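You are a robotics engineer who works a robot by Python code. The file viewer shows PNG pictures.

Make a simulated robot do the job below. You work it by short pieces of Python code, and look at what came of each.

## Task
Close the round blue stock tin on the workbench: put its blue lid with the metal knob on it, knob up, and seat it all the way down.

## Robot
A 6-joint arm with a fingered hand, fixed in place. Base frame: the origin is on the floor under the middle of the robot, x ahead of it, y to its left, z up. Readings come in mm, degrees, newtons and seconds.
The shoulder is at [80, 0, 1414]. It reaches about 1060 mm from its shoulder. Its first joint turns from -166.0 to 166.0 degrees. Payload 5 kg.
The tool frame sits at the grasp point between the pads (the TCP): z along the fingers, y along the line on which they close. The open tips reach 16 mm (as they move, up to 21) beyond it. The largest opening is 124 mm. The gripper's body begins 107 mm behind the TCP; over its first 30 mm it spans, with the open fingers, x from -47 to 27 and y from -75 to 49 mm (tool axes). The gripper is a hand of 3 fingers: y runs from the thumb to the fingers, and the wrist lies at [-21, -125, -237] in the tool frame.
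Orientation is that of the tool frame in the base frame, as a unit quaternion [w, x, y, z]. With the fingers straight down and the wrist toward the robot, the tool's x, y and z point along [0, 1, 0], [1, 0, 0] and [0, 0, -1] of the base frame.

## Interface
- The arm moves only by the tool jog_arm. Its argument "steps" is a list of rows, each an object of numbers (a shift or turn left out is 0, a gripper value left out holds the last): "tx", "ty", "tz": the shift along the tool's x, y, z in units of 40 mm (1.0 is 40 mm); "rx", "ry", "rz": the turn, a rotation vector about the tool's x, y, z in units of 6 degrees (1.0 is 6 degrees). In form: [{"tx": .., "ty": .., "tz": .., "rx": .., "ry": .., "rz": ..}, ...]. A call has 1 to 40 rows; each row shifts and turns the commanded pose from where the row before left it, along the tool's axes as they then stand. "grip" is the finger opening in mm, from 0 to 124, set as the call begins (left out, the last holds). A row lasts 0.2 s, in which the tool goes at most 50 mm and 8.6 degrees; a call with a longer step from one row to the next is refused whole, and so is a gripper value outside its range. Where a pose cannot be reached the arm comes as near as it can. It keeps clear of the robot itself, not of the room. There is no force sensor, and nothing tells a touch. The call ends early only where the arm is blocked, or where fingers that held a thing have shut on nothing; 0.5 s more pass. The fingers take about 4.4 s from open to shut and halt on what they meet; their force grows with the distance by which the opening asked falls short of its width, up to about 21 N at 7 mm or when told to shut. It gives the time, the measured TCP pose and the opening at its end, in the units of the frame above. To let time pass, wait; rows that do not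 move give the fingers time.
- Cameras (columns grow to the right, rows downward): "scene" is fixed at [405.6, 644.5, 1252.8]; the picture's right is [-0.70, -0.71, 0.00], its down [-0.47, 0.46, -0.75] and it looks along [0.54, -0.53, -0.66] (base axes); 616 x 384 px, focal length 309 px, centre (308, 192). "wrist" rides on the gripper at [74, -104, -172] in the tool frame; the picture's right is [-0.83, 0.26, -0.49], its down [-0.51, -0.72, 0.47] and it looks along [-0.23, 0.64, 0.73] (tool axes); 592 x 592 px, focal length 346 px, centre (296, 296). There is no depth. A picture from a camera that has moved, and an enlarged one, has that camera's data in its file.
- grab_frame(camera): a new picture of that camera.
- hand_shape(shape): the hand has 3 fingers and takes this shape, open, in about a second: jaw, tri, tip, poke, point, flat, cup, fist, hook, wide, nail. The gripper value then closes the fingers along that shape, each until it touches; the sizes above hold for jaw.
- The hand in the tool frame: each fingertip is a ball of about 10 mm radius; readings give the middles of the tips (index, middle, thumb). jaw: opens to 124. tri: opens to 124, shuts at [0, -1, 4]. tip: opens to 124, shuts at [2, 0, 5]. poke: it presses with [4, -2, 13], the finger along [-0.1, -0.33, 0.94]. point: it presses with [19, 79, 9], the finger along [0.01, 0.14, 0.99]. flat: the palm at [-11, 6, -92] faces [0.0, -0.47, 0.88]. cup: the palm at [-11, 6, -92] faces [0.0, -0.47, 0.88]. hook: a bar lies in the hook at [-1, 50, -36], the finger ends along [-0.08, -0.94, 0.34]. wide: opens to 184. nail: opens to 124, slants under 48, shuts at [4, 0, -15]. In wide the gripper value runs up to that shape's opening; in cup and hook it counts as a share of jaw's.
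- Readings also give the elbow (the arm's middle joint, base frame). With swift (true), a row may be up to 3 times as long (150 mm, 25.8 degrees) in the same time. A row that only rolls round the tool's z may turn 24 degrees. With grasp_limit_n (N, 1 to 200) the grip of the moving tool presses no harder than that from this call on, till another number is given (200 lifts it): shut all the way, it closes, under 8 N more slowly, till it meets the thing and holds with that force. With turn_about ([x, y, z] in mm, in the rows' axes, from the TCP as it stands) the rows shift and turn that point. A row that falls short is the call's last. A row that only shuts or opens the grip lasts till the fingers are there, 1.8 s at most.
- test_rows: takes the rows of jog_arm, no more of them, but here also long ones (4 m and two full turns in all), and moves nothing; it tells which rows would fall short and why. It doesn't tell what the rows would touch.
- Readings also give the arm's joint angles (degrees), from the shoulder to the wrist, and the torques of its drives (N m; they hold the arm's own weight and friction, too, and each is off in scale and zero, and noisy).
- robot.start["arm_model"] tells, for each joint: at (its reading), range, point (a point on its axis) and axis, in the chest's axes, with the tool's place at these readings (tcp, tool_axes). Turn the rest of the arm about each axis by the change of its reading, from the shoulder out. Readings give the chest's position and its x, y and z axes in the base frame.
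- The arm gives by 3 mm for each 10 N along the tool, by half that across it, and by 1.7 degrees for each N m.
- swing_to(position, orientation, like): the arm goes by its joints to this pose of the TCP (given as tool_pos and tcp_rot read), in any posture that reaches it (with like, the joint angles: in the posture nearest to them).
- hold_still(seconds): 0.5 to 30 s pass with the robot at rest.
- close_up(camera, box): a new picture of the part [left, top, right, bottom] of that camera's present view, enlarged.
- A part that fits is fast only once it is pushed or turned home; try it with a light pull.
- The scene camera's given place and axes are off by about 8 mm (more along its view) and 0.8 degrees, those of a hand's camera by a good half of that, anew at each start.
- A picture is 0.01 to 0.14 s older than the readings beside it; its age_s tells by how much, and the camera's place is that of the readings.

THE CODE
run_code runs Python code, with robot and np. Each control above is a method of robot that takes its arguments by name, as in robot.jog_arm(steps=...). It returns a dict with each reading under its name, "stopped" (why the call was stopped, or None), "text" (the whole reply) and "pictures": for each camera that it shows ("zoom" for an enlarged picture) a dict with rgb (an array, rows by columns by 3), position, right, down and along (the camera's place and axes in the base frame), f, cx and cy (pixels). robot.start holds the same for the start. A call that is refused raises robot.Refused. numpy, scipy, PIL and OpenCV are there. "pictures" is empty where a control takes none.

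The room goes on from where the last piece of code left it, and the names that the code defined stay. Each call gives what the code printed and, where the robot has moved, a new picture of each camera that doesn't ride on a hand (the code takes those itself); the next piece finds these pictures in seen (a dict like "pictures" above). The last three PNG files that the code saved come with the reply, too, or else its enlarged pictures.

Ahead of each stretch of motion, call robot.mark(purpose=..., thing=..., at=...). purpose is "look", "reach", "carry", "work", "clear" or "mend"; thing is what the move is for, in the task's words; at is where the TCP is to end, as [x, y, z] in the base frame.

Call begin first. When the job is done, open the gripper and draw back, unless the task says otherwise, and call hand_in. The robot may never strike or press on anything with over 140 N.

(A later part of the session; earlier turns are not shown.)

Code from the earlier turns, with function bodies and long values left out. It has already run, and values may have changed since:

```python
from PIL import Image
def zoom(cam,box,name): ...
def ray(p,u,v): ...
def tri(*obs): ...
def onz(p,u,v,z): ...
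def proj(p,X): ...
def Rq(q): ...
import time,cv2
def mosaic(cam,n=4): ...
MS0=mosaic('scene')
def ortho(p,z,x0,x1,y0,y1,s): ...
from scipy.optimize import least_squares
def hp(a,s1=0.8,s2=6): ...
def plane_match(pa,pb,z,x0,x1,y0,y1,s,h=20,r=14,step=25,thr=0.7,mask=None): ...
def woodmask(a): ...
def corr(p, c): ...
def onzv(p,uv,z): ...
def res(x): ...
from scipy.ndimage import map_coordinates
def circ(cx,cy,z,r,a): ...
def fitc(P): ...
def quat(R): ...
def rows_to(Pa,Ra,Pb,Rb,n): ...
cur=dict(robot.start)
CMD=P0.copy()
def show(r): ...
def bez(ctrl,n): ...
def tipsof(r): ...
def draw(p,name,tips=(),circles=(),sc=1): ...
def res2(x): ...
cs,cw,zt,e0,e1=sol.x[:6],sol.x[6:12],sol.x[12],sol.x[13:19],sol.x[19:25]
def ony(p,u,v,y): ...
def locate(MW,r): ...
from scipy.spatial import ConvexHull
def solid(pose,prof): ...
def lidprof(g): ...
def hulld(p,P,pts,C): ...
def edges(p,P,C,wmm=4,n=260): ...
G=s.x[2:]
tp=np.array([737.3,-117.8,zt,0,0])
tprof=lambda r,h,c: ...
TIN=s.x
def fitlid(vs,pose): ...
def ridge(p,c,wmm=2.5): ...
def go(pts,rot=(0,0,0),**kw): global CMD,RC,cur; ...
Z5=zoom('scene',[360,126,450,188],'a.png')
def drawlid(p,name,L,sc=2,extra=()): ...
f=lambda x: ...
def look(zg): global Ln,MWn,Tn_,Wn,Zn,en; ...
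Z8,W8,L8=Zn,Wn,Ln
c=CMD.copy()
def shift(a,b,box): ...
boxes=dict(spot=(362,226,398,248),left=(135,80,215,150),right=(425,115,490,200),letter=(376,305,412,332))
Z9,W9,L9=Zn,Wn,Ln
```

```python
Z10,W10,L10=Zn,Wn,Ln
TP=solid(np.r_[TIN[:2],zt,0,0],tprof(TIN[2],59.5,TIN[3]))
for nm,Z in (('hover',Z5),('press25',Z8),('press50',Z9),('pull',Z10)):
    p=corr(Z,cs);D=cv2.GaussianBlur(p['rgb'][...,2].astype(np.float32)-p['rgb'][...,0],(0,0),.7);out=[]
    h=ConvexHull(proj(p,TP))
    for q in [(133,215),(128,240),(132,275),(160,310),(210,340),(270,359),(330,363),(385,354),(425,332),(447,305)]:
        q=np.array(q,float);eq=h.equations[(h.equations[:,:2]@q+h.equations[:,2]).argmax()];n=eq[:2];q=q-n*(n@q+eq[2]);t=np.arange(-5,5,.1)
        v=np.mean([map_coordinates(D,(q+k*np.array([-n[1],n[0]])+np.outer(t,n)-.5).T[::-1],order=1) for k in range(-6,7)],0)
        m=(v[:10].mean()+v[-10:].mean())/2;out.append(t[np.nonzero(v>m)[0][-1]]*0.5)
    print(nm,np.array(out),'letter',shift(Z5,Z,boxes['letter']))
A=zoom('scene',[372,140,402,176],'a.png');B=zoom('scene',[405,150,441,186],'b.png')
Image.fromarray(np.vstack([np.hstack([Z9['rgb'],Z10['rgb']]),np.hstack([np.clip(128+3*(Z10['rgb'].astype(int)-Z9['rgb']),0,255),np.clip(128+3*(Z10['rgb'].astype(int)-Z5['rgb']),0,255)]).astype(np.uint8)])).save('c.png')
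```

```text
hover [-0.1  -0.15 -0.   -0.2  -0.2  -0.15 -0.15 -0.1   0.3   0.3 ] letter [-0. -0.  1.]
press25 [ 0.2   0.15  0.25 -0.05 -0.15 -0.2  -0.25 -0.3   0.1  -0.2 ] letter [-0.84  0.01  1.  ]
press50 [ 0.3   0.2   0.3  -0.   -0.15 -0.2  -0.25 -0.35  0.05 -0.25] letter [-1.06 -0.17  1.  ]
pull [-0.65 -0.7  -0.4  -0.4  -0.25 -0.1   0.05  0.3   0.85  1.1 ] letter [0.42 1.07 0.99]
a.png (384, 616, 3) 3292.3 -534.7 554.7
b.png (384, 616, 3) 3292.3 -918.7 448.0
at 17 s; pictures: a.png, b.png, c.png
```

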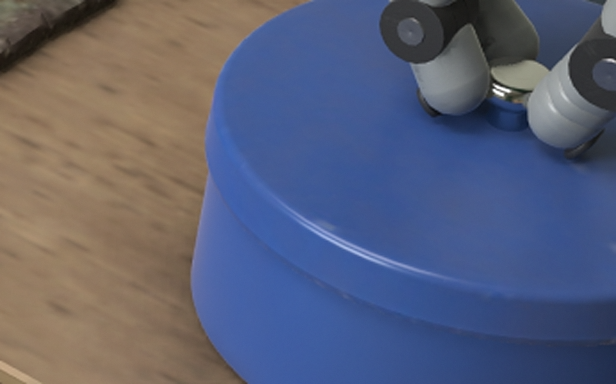

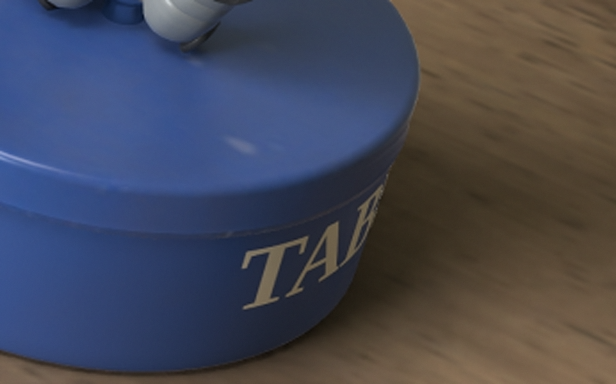

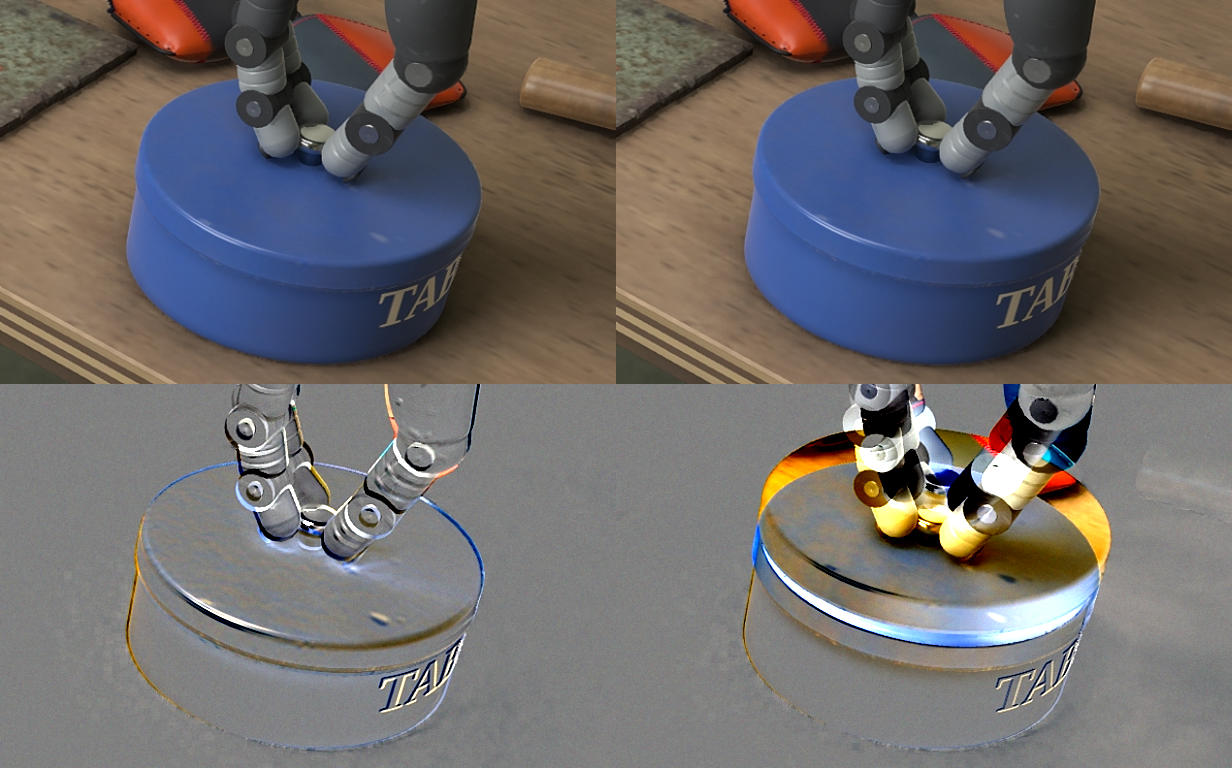

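```python
robot.mark(purpose='work',thing='blue lid: light pull to check the fit',at=[734.7,-112.5,766.5])
go(bez([CMD,CMD+[0,0,4]],3))
look(730.5)
for k_,b in boxes.items():print(k_,shift(Z10,Zn,b))
```

```text
cmd [ 734.9 -112.   766.7]
{'t': 18.5, 'stopped': None, 'tool_pos': [734.1, -111.7, 767.6], 'tcp_rot': [0.007, 0.707, 0.707, 0.015], 'gripper_width': 12.6, 'fingertips': [[8.9, 14.6, 4.2], [-16.1, 14.9, 4.0], [0.5, -15.2, 3.1]], 'joint angles': [14.5, 18.7, 0.0, 72.4, 11.7, -53.9, -18.1], 'joint torques': [-0.17, 24.28, -0.43, 13.85, 0.45, 1.82, 0.13]}
n 67 93 e [-0.47  0.62  1.21  0.01 -0.09  0.04] res 0.19139835345538359 tcp [ 734.29 -111.57  766.03] rot [ 0.74 -1.75  0.02]
a.png (384, 616, 3) 1911.7 -292.8 408.8
b.png (592, 592, 3) 1204.6 595.5 -222.9
lid [ 736.87 -116.68  731.87    0.11   -0.82] [80, 120] 0.06424390039184727 sd [0.04 0.04 0.06 0.1  0.09]
spot [ 1.98 -7.76  0.99]
left [-0.98 -6.23  0.95]
right [ 5.14 -2.93  0.96]
letter [-0.28 -0.23  1.  ]
at 18 s; pictures: scene, a.png, b.png
```

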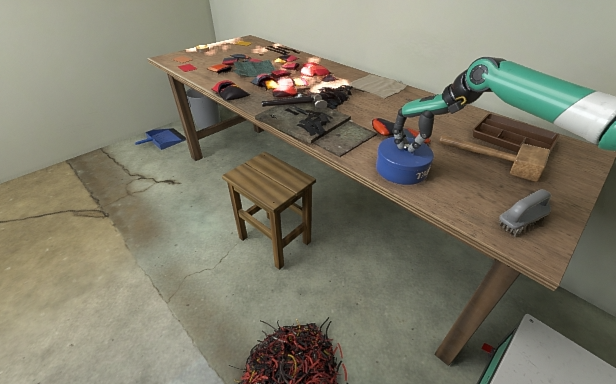

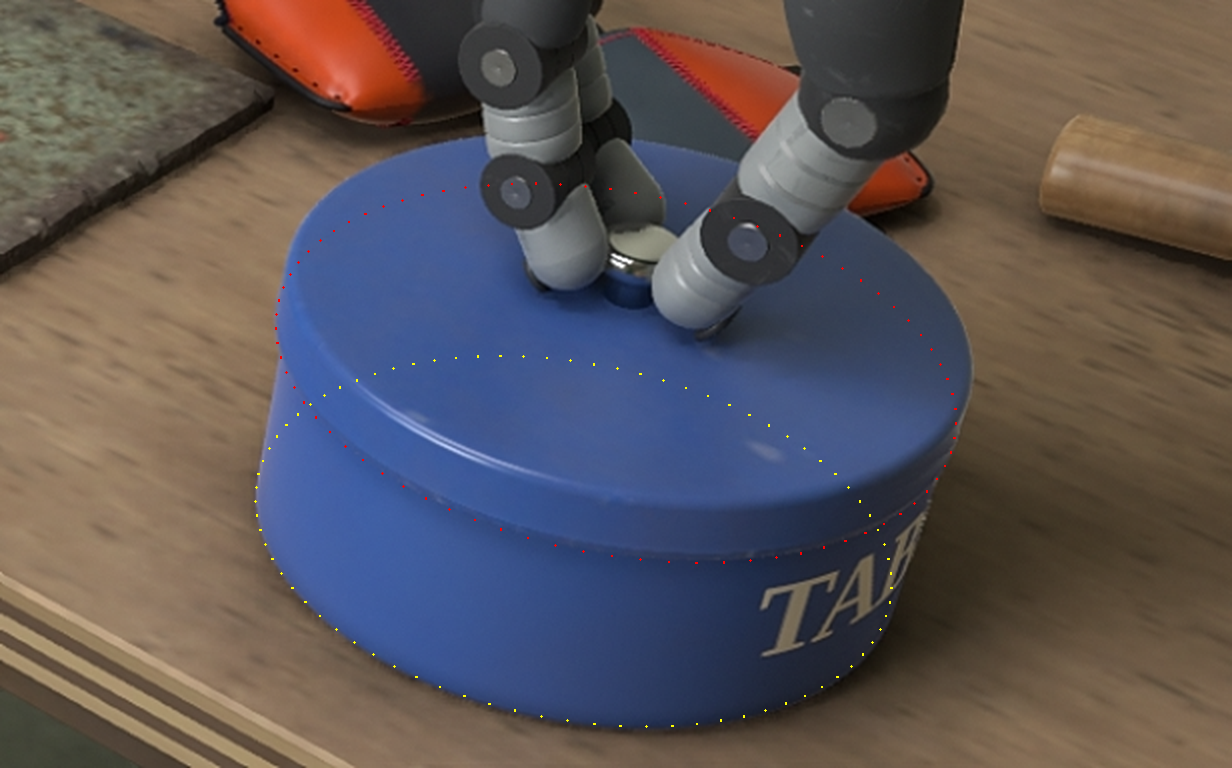

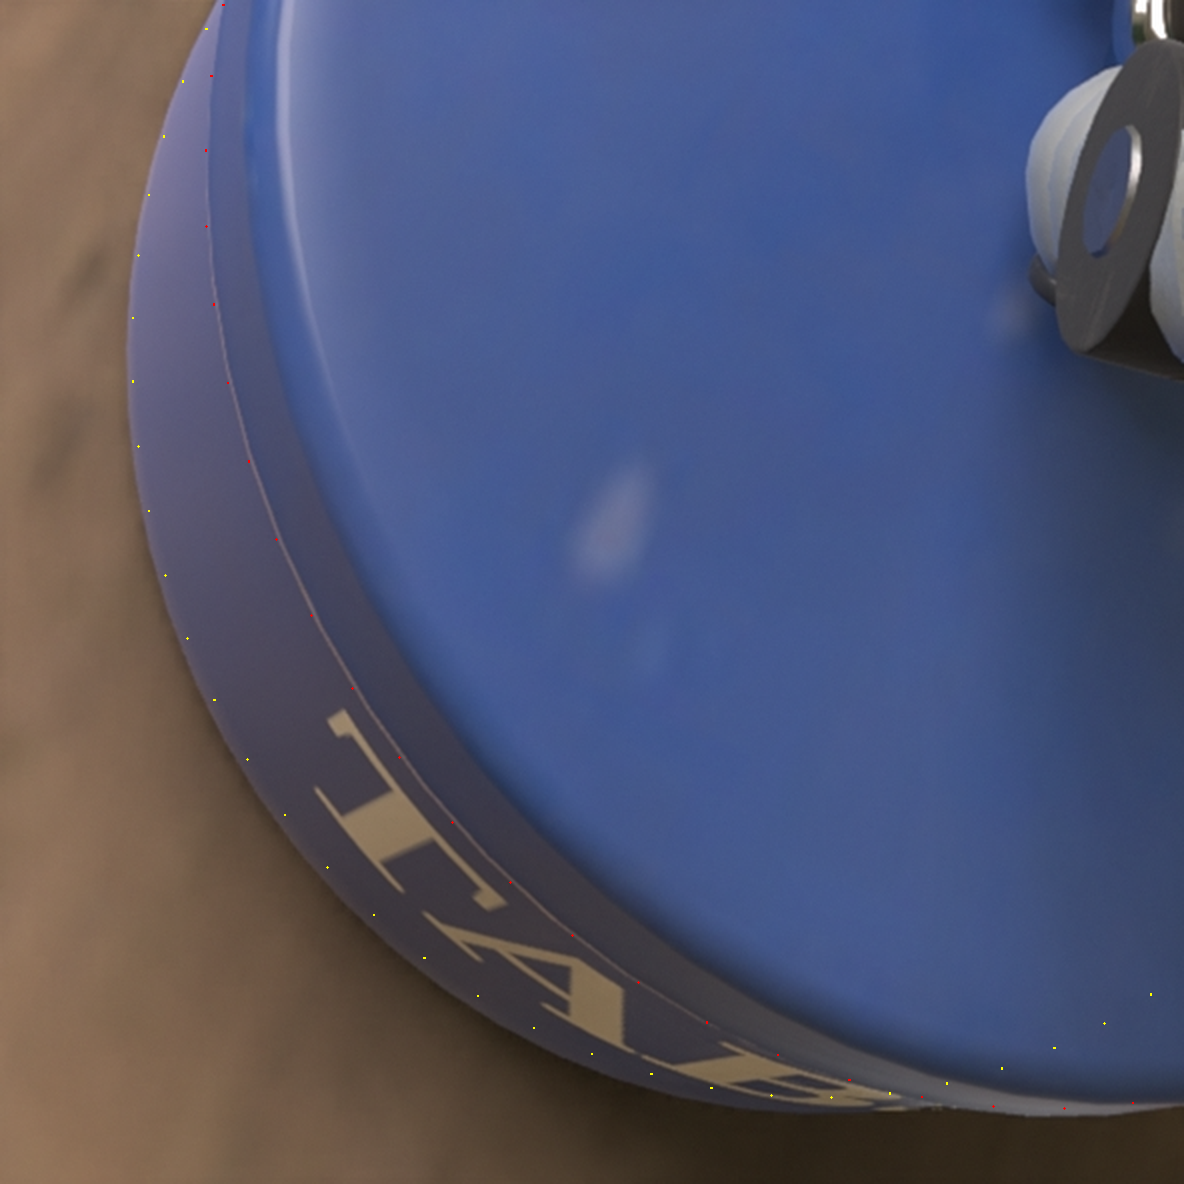

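```python
robot.mark(purpose='work',thing='blue lid: lift it clear to press it home again',at=[733.8,-112,781])
go(bez([CMD,CMD+[-0.9,0,14]],4),rot=(-0.2,0.4,0))
look(746)
w=corr(MWn,cw+en);vs=[corr(Zn,cs),w]
TP=solid(np.r_[TIN[:2],zt,0,0],tprof(TIN[2],59.5,TIN[3]))
E=[edges(p,TP,tp[:3]) for p in vs];E[0]=E[0][E[0][:,1]>180];E[1]=E[1][E[1][:,1]>1440]
f=lambda x:np.concatenate([hulld(p,solid(np.r_[x,zt,0,0],tprof(TIN[2],59.5,TIN[3])),e,tp[:3]) for p,e in zip(vs,E)])
s=least_squares(f,TIN[:2],loss='cauchy',f_scale=0.2);TIN2=s.x;print('tin',TIN2,[len(e) for e in E],np.median(abs(s.fun)))
z5=vs[0];D=z5['rgb'][...,2].astype(float)-z5['rgb'][...,0];low=[]
for u,v in proj(z5,solid(Ln,[(G[0],0.)])[20:115]):
    if not 170<u<370:continue
    t=np.arange(-7,4,.1);p=np.mean([map_coordinates(D,[v+t-.5,np.full_like(t,u-.5+k)],order=1) for k in(-.5,0,.5)],0)
    m=(p[:20].mean()+p.min())/2;low.append((u,v+t[np.nonzero(p<m)[0][0]]))
E=[edges(p,solid(Ln,lidprof(G)),Ln[:3],wmm=3) for p in vs];E[0]=np.vstack([E[0],low])
f=lambda x:np.concatenate([hulld(p,solid(x,lidprof(G)),e,Ln[:3]) for p,e in zip(vs,E)])
s=least_squares(f,Ln,loss='soft_l1',f_scale=0.2);s=least_squares(f,s.x,loss='cauchy',f_scale=0.2);L12=s.x;print('lid',L12,np.median(abs(s.fun)))
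```

```text
cmd [ 734.  -112.   780.7]
{'t': 19.6, 'stopped': None, 'tool_pos': [734.2, -112.1, 781.0], 'tcp_rot': [0.004, 0.706, 0.708, 0.011], 'gripper_width': 12.6, 'fingertips': [[8.9, 14.6, 4.2], [-16.1, 14.9, 4.0], [0.5, -15.2, 3.1]], 'joint angles': [14.4, 18.9, 0.0, 74.5, 11.1, -56.7, -17.3], 'joint torques': [-0.36, 24.54, -0.69, 13.98, 0.33, 1.66, 0.27]}
n 69 103 e [-0.51  1.32  0.29 -0.05 -0.    0.04] res 0.16933742131777763 tcp [ 733.16 -112.47  779.81] rot [ 0.58 -1.18  0.1 ]
a.png (384, 616, 3) 1911.7 -292.8 408.8
b.png (592, 592, 3) 1204.6 595.5 -222.9
lid [ 735.9  -116.69  744.93    0.     -0.29] [89, 120] 0.08951125223454691 sd [0.05 0.04 0.06 0.09 0.09]
tin [ 736.46 -117.13] [107, 33] 0.06290210415034278
lid [ 735.99 -116.77  745.19    0.48    0.16] 0.09154155033244149
at 20 s; pictures: scene, a.png, b.png
```

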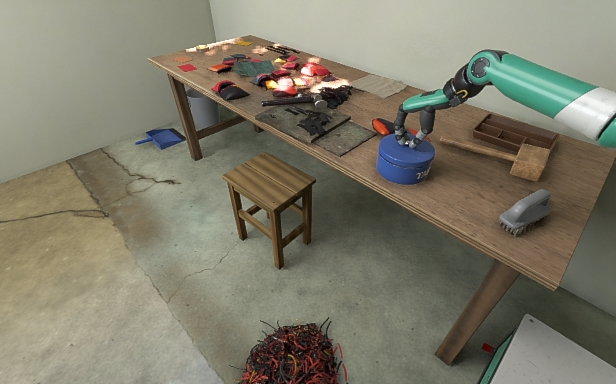

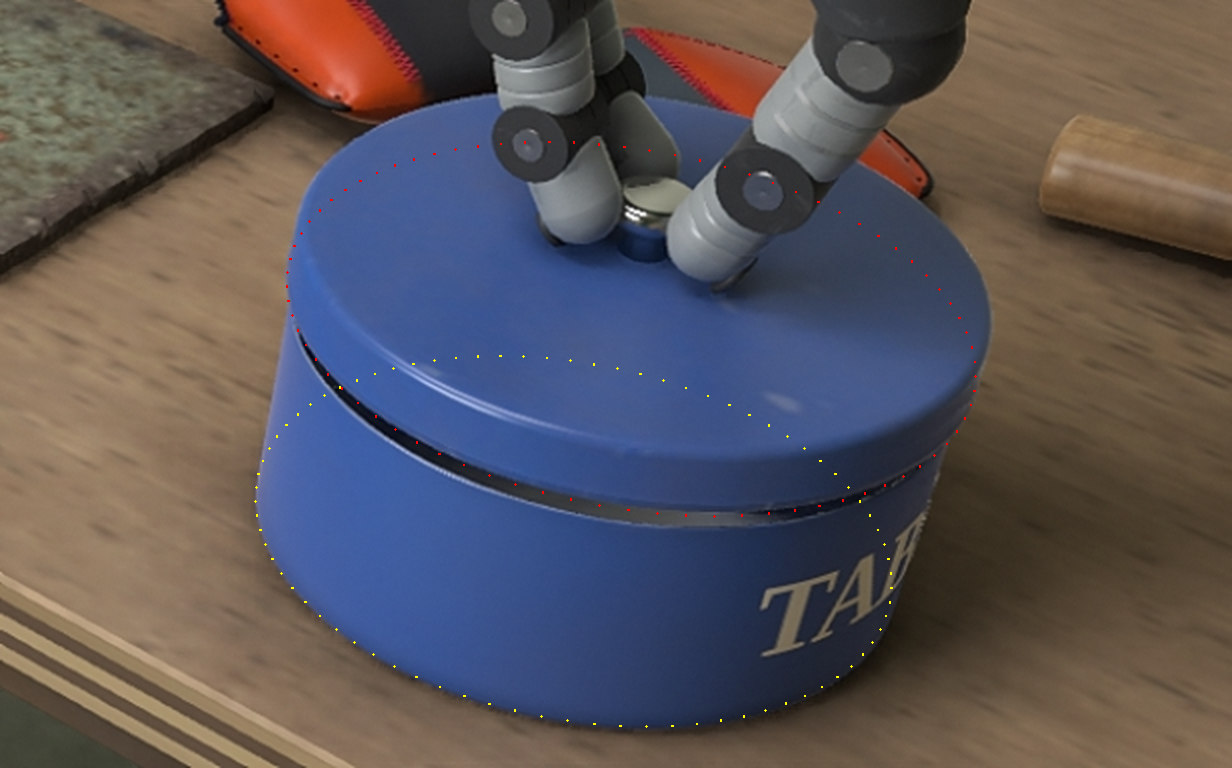

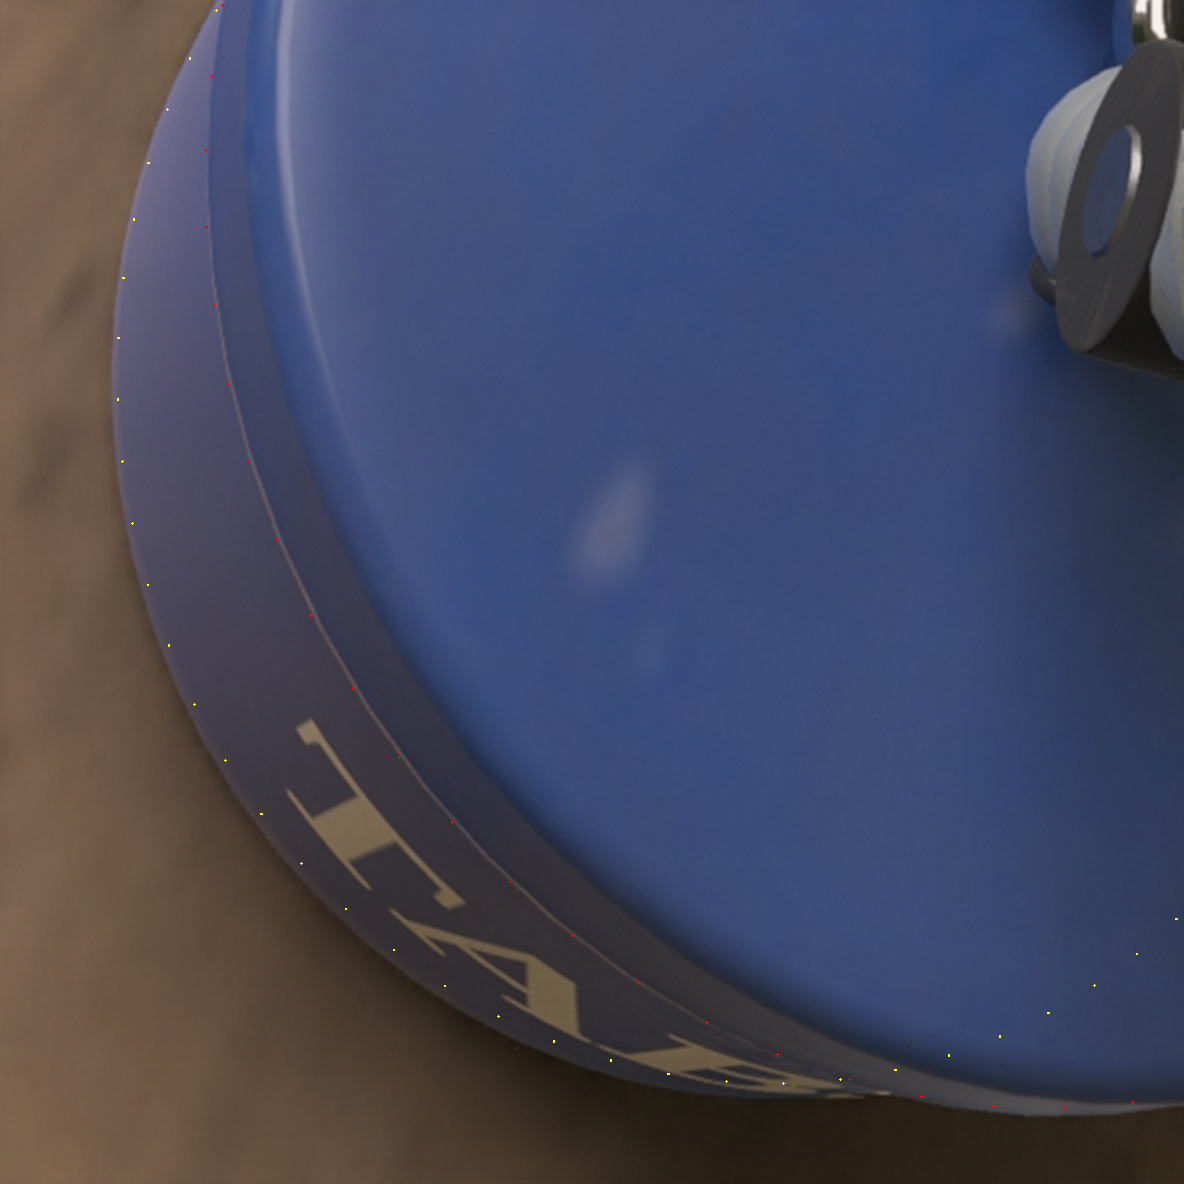

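```python
robot.mark(purpose='work',thing='blue lid: seat it all the way down on the tin',at=[734.3,-112.6,759.5])
c=np.array([734.35,-112.15,759.5])
pts=[c+[0,0,h] for h in (19,15,10.5,6,2)]+[c+[-0.3*d,0,-d] for d in (2,7,12,17,21,24,25,25)]
go(pts,rot=(-0.2,0,0))
look(725)
Z13,L13=Zn,Ln
for k_,b in boxes.items():print(k_,shift(Z9,Zn,b))
d=np.array(cur['joint torques'])[[1,3,5]]-[24.2,14.2,1.8]
print('Fz,Fx,M',np.linalg.solve([[.664,.67,1],[.487,.29,1],[.167,.31,1]],d))
```

```text
cmd [ 726.85 -112.15  734.5 ]
{'t': 22.3, 'stopped': None, 'tool_pos': [734.0, -113.1, 760.7], 'tcp_rot': [0.007, 0.708, 0.706, 0.01], 'gripper_width': 13.4, 'fingertips': [[9.0, 16.5, 4.9], [-15.5, 16.9, 4.1], [-0.5, -14.0, 2.3]], 'joint angles': [14.4, 19.1, 0.0, 70.6, 11.5, -52.9, -18.1], 'joint torques': [0.51, -1.41, -0.49, -9.54, -1.29, -2.58, -0.53]}
n 66 87 e [-0.02  1.17  1.16 -0.04 -0.03  0.08] res 0.17702923162732986 tcp [ 733.77 -113.88  759.15] rot [ 0.31 -1.35 -0.23]
a.png (384, 616, 3) 1911.7 -292.8 408.8
b.png (592, 592, 3) 1204.6 595.5 -222.9
lid [ 736.38 -117.19  725.02   -0.33   -0.42] [95, 119] 0.06671288873530781 sd [0.05 0.05 0.06 0.09 0.07]
spot [1.02 0.12 0.99]
left [1.58 0.7  1.  ]
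right [1.51 0.34 1.  ]
letter [1.14 1.03 1.  ]
Fz,Fx,M [-59.09  22.6   -1.52]
at 22 s; pictures: scene, a.png, b.png
```

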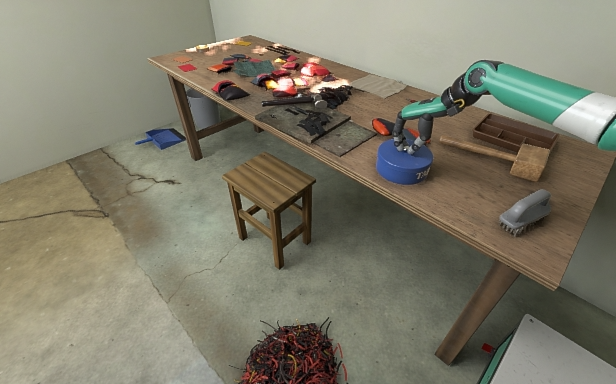

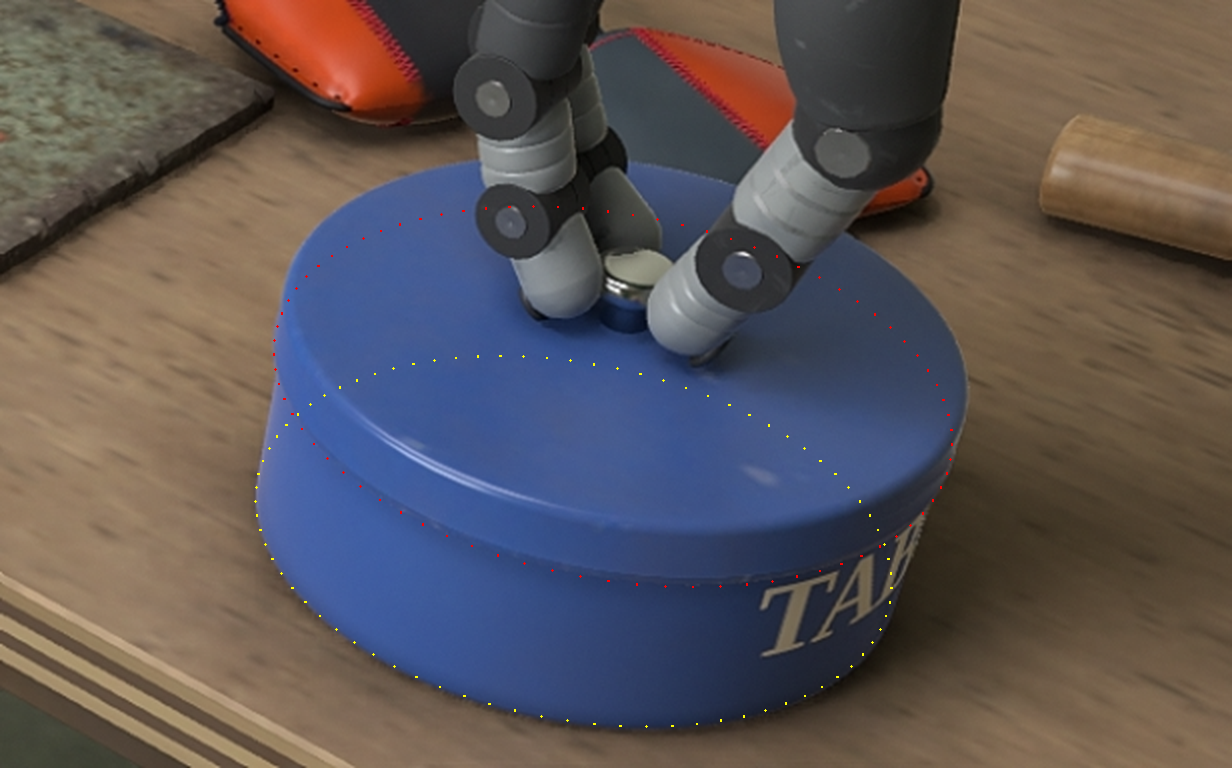

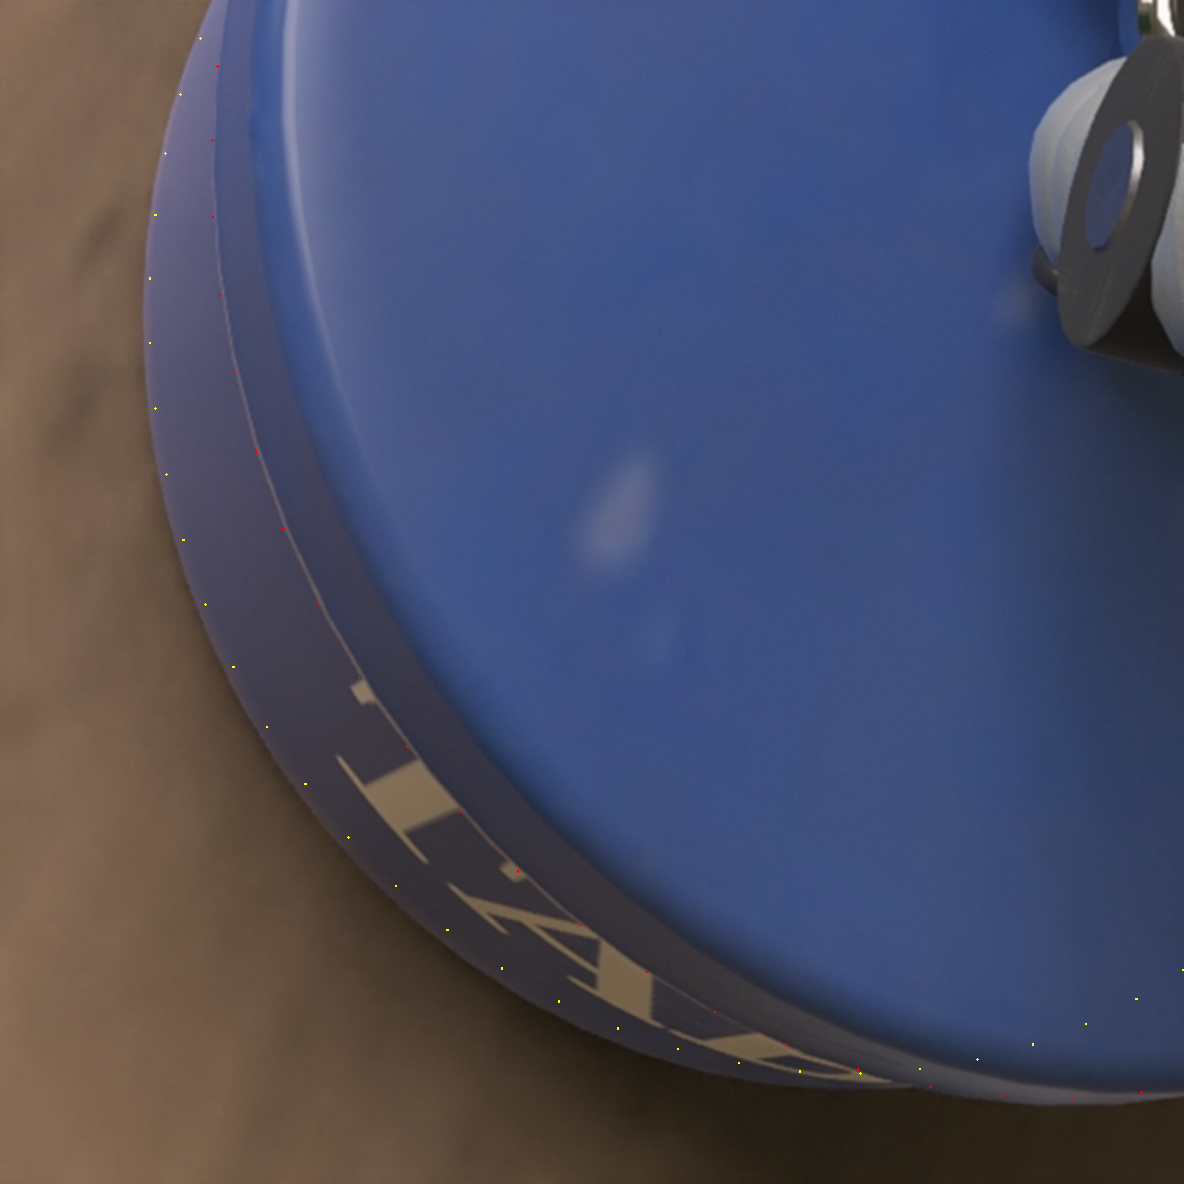

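```python
robot.mark(purpose='clear',thing='blue lid with the metal knob',at=[680,-112,880])
go([c+[-0.3*d,0,-d] for d in (22,16,9,4,1.5)])
p0=CMD.copy()
go([p0,p0+[0.2,0,.7],p0+[0.4,0,1.5],p0+[0.4,0,2]]+list(bez([p0+[0.4,0,2],p0+[0,0,75],[680,-112,880]],9)),grip=70)
look(725)
for k_,b in boxes.items():print(k_,shift(Z13,Zn,b))
zoom('scene',[360,126,450,188],'a.png')
Image.fromarray(MWn['rgb']).resize((1184,1184),Image.LANCZOS).save('b.png')
MSe=mosaic('scene')
Image.fromarray(np.vstack([MS0['rgb'][380:1000,1300:2350],MSe['rgb'][380:1000,1300:2350]])).save('c.png')
```

```text
cmd [ 733.9  -112.15  758.  ]
{'t': 23.6, 'stopped': None, 'tool_pos': [732.9, -111.6, 761.0], 'tcp_rot': [0.006, 0.707, 0.707, 0.008], 'gripper_width': 13.3, 'fingertips': [[9.0, 16.5, 4.9], [-15.5, 16.9, 4.1], [1.2, -14.1, 3.3]], 'joint angles': [14.3, 19.0, 0.0, 71.1, 11.1, -53.3, -17.9], 'joint torques': [-1.66, 21.94, -0.41, 13.06, 0.38, 1.09, 0.27]}
cmd [ 680. -112.  880.]
{'t': 28.4, 'stopped': None, 'tool_pos': [680.4, -111.6, 881.4], 'tcp_rot': [0.007, 0.708, 0.706, 0.009], 'gripper_width': 69.9, 'fingertips': [[9.4, 45.2, 5.0], [-15.3, 45.1, 5.0], [0.3, -45.5, 3.1]], 'joint angles': [15.8, 13.0, 0.0, 98.6, 10.2, -74.6, -15.1], 'joint torques': [0.26, 20.98, -0.59, 13.28, 0.31, 1.55, 0.17]}
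n 76 177 e [0.66 1.28 0.4  0.05 0.01 0.06] res 0.1672716894110522 tcp [ 680.06 -112.81  880.87] rot [ 0.21 -1.36 -0.19]
a.png (384, 616, 3) 1911.7 -292.8 408.8
b.png (592, 592, 3) 1204.6 595.5 -222.9
lid [ 736.51 -117.14  724.95   -0.35   -0.13] [111, 135] 0.0471387729185434 sd [0.06 0.05 0.06 0.09 0.07]
spot [-0.71 -0.94  0.93]
left [0.12 0.26 1.  ]
right [1.17 0.66 0.79]
letter [-0.13 -0.17  1.  ]
a.png (384, 616, 3) 1911.7 -292.8 408.8
at 28 s; pictures: scene, a.png, b.png, c.png
```

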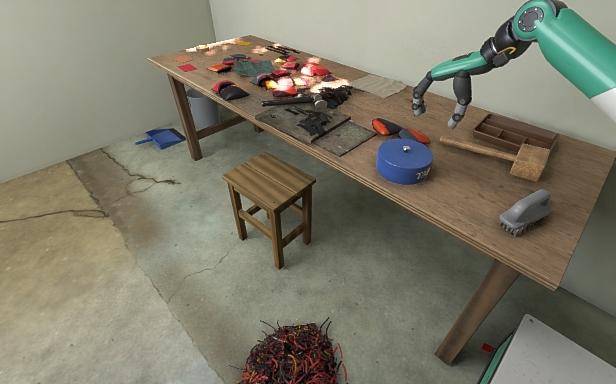

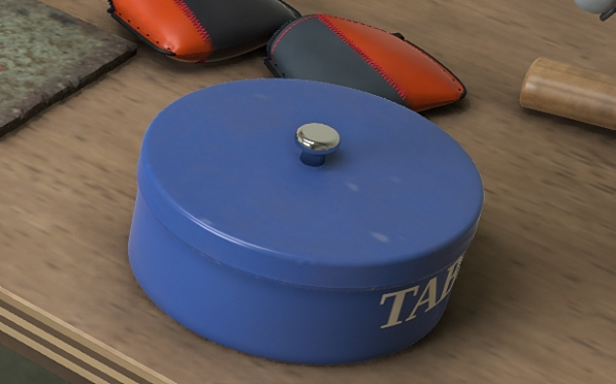

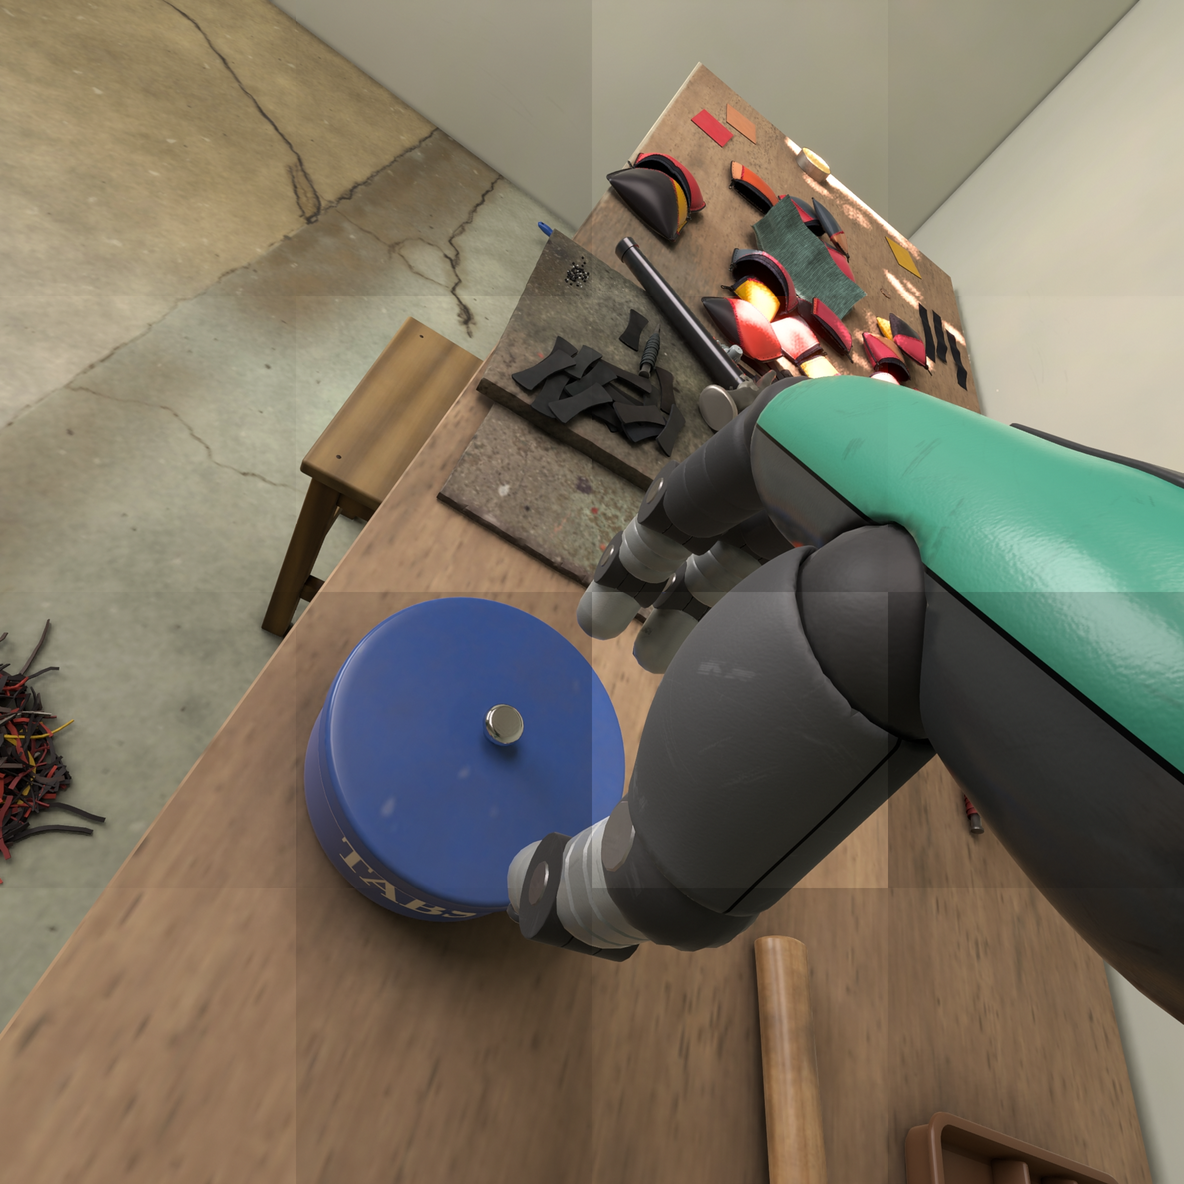

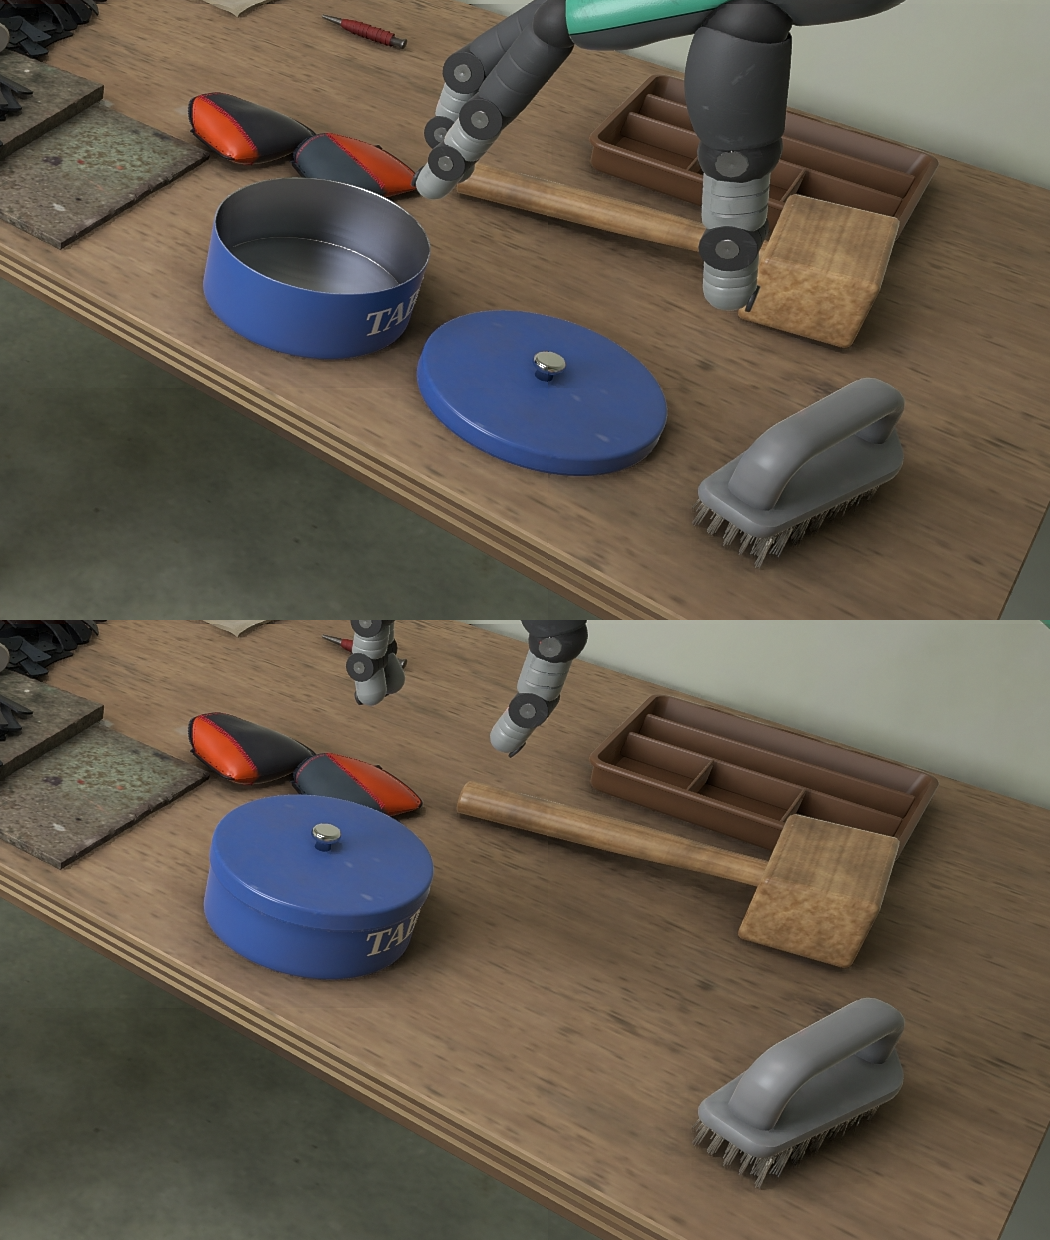

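Request:
hand_in()

```text
Handed in.
```

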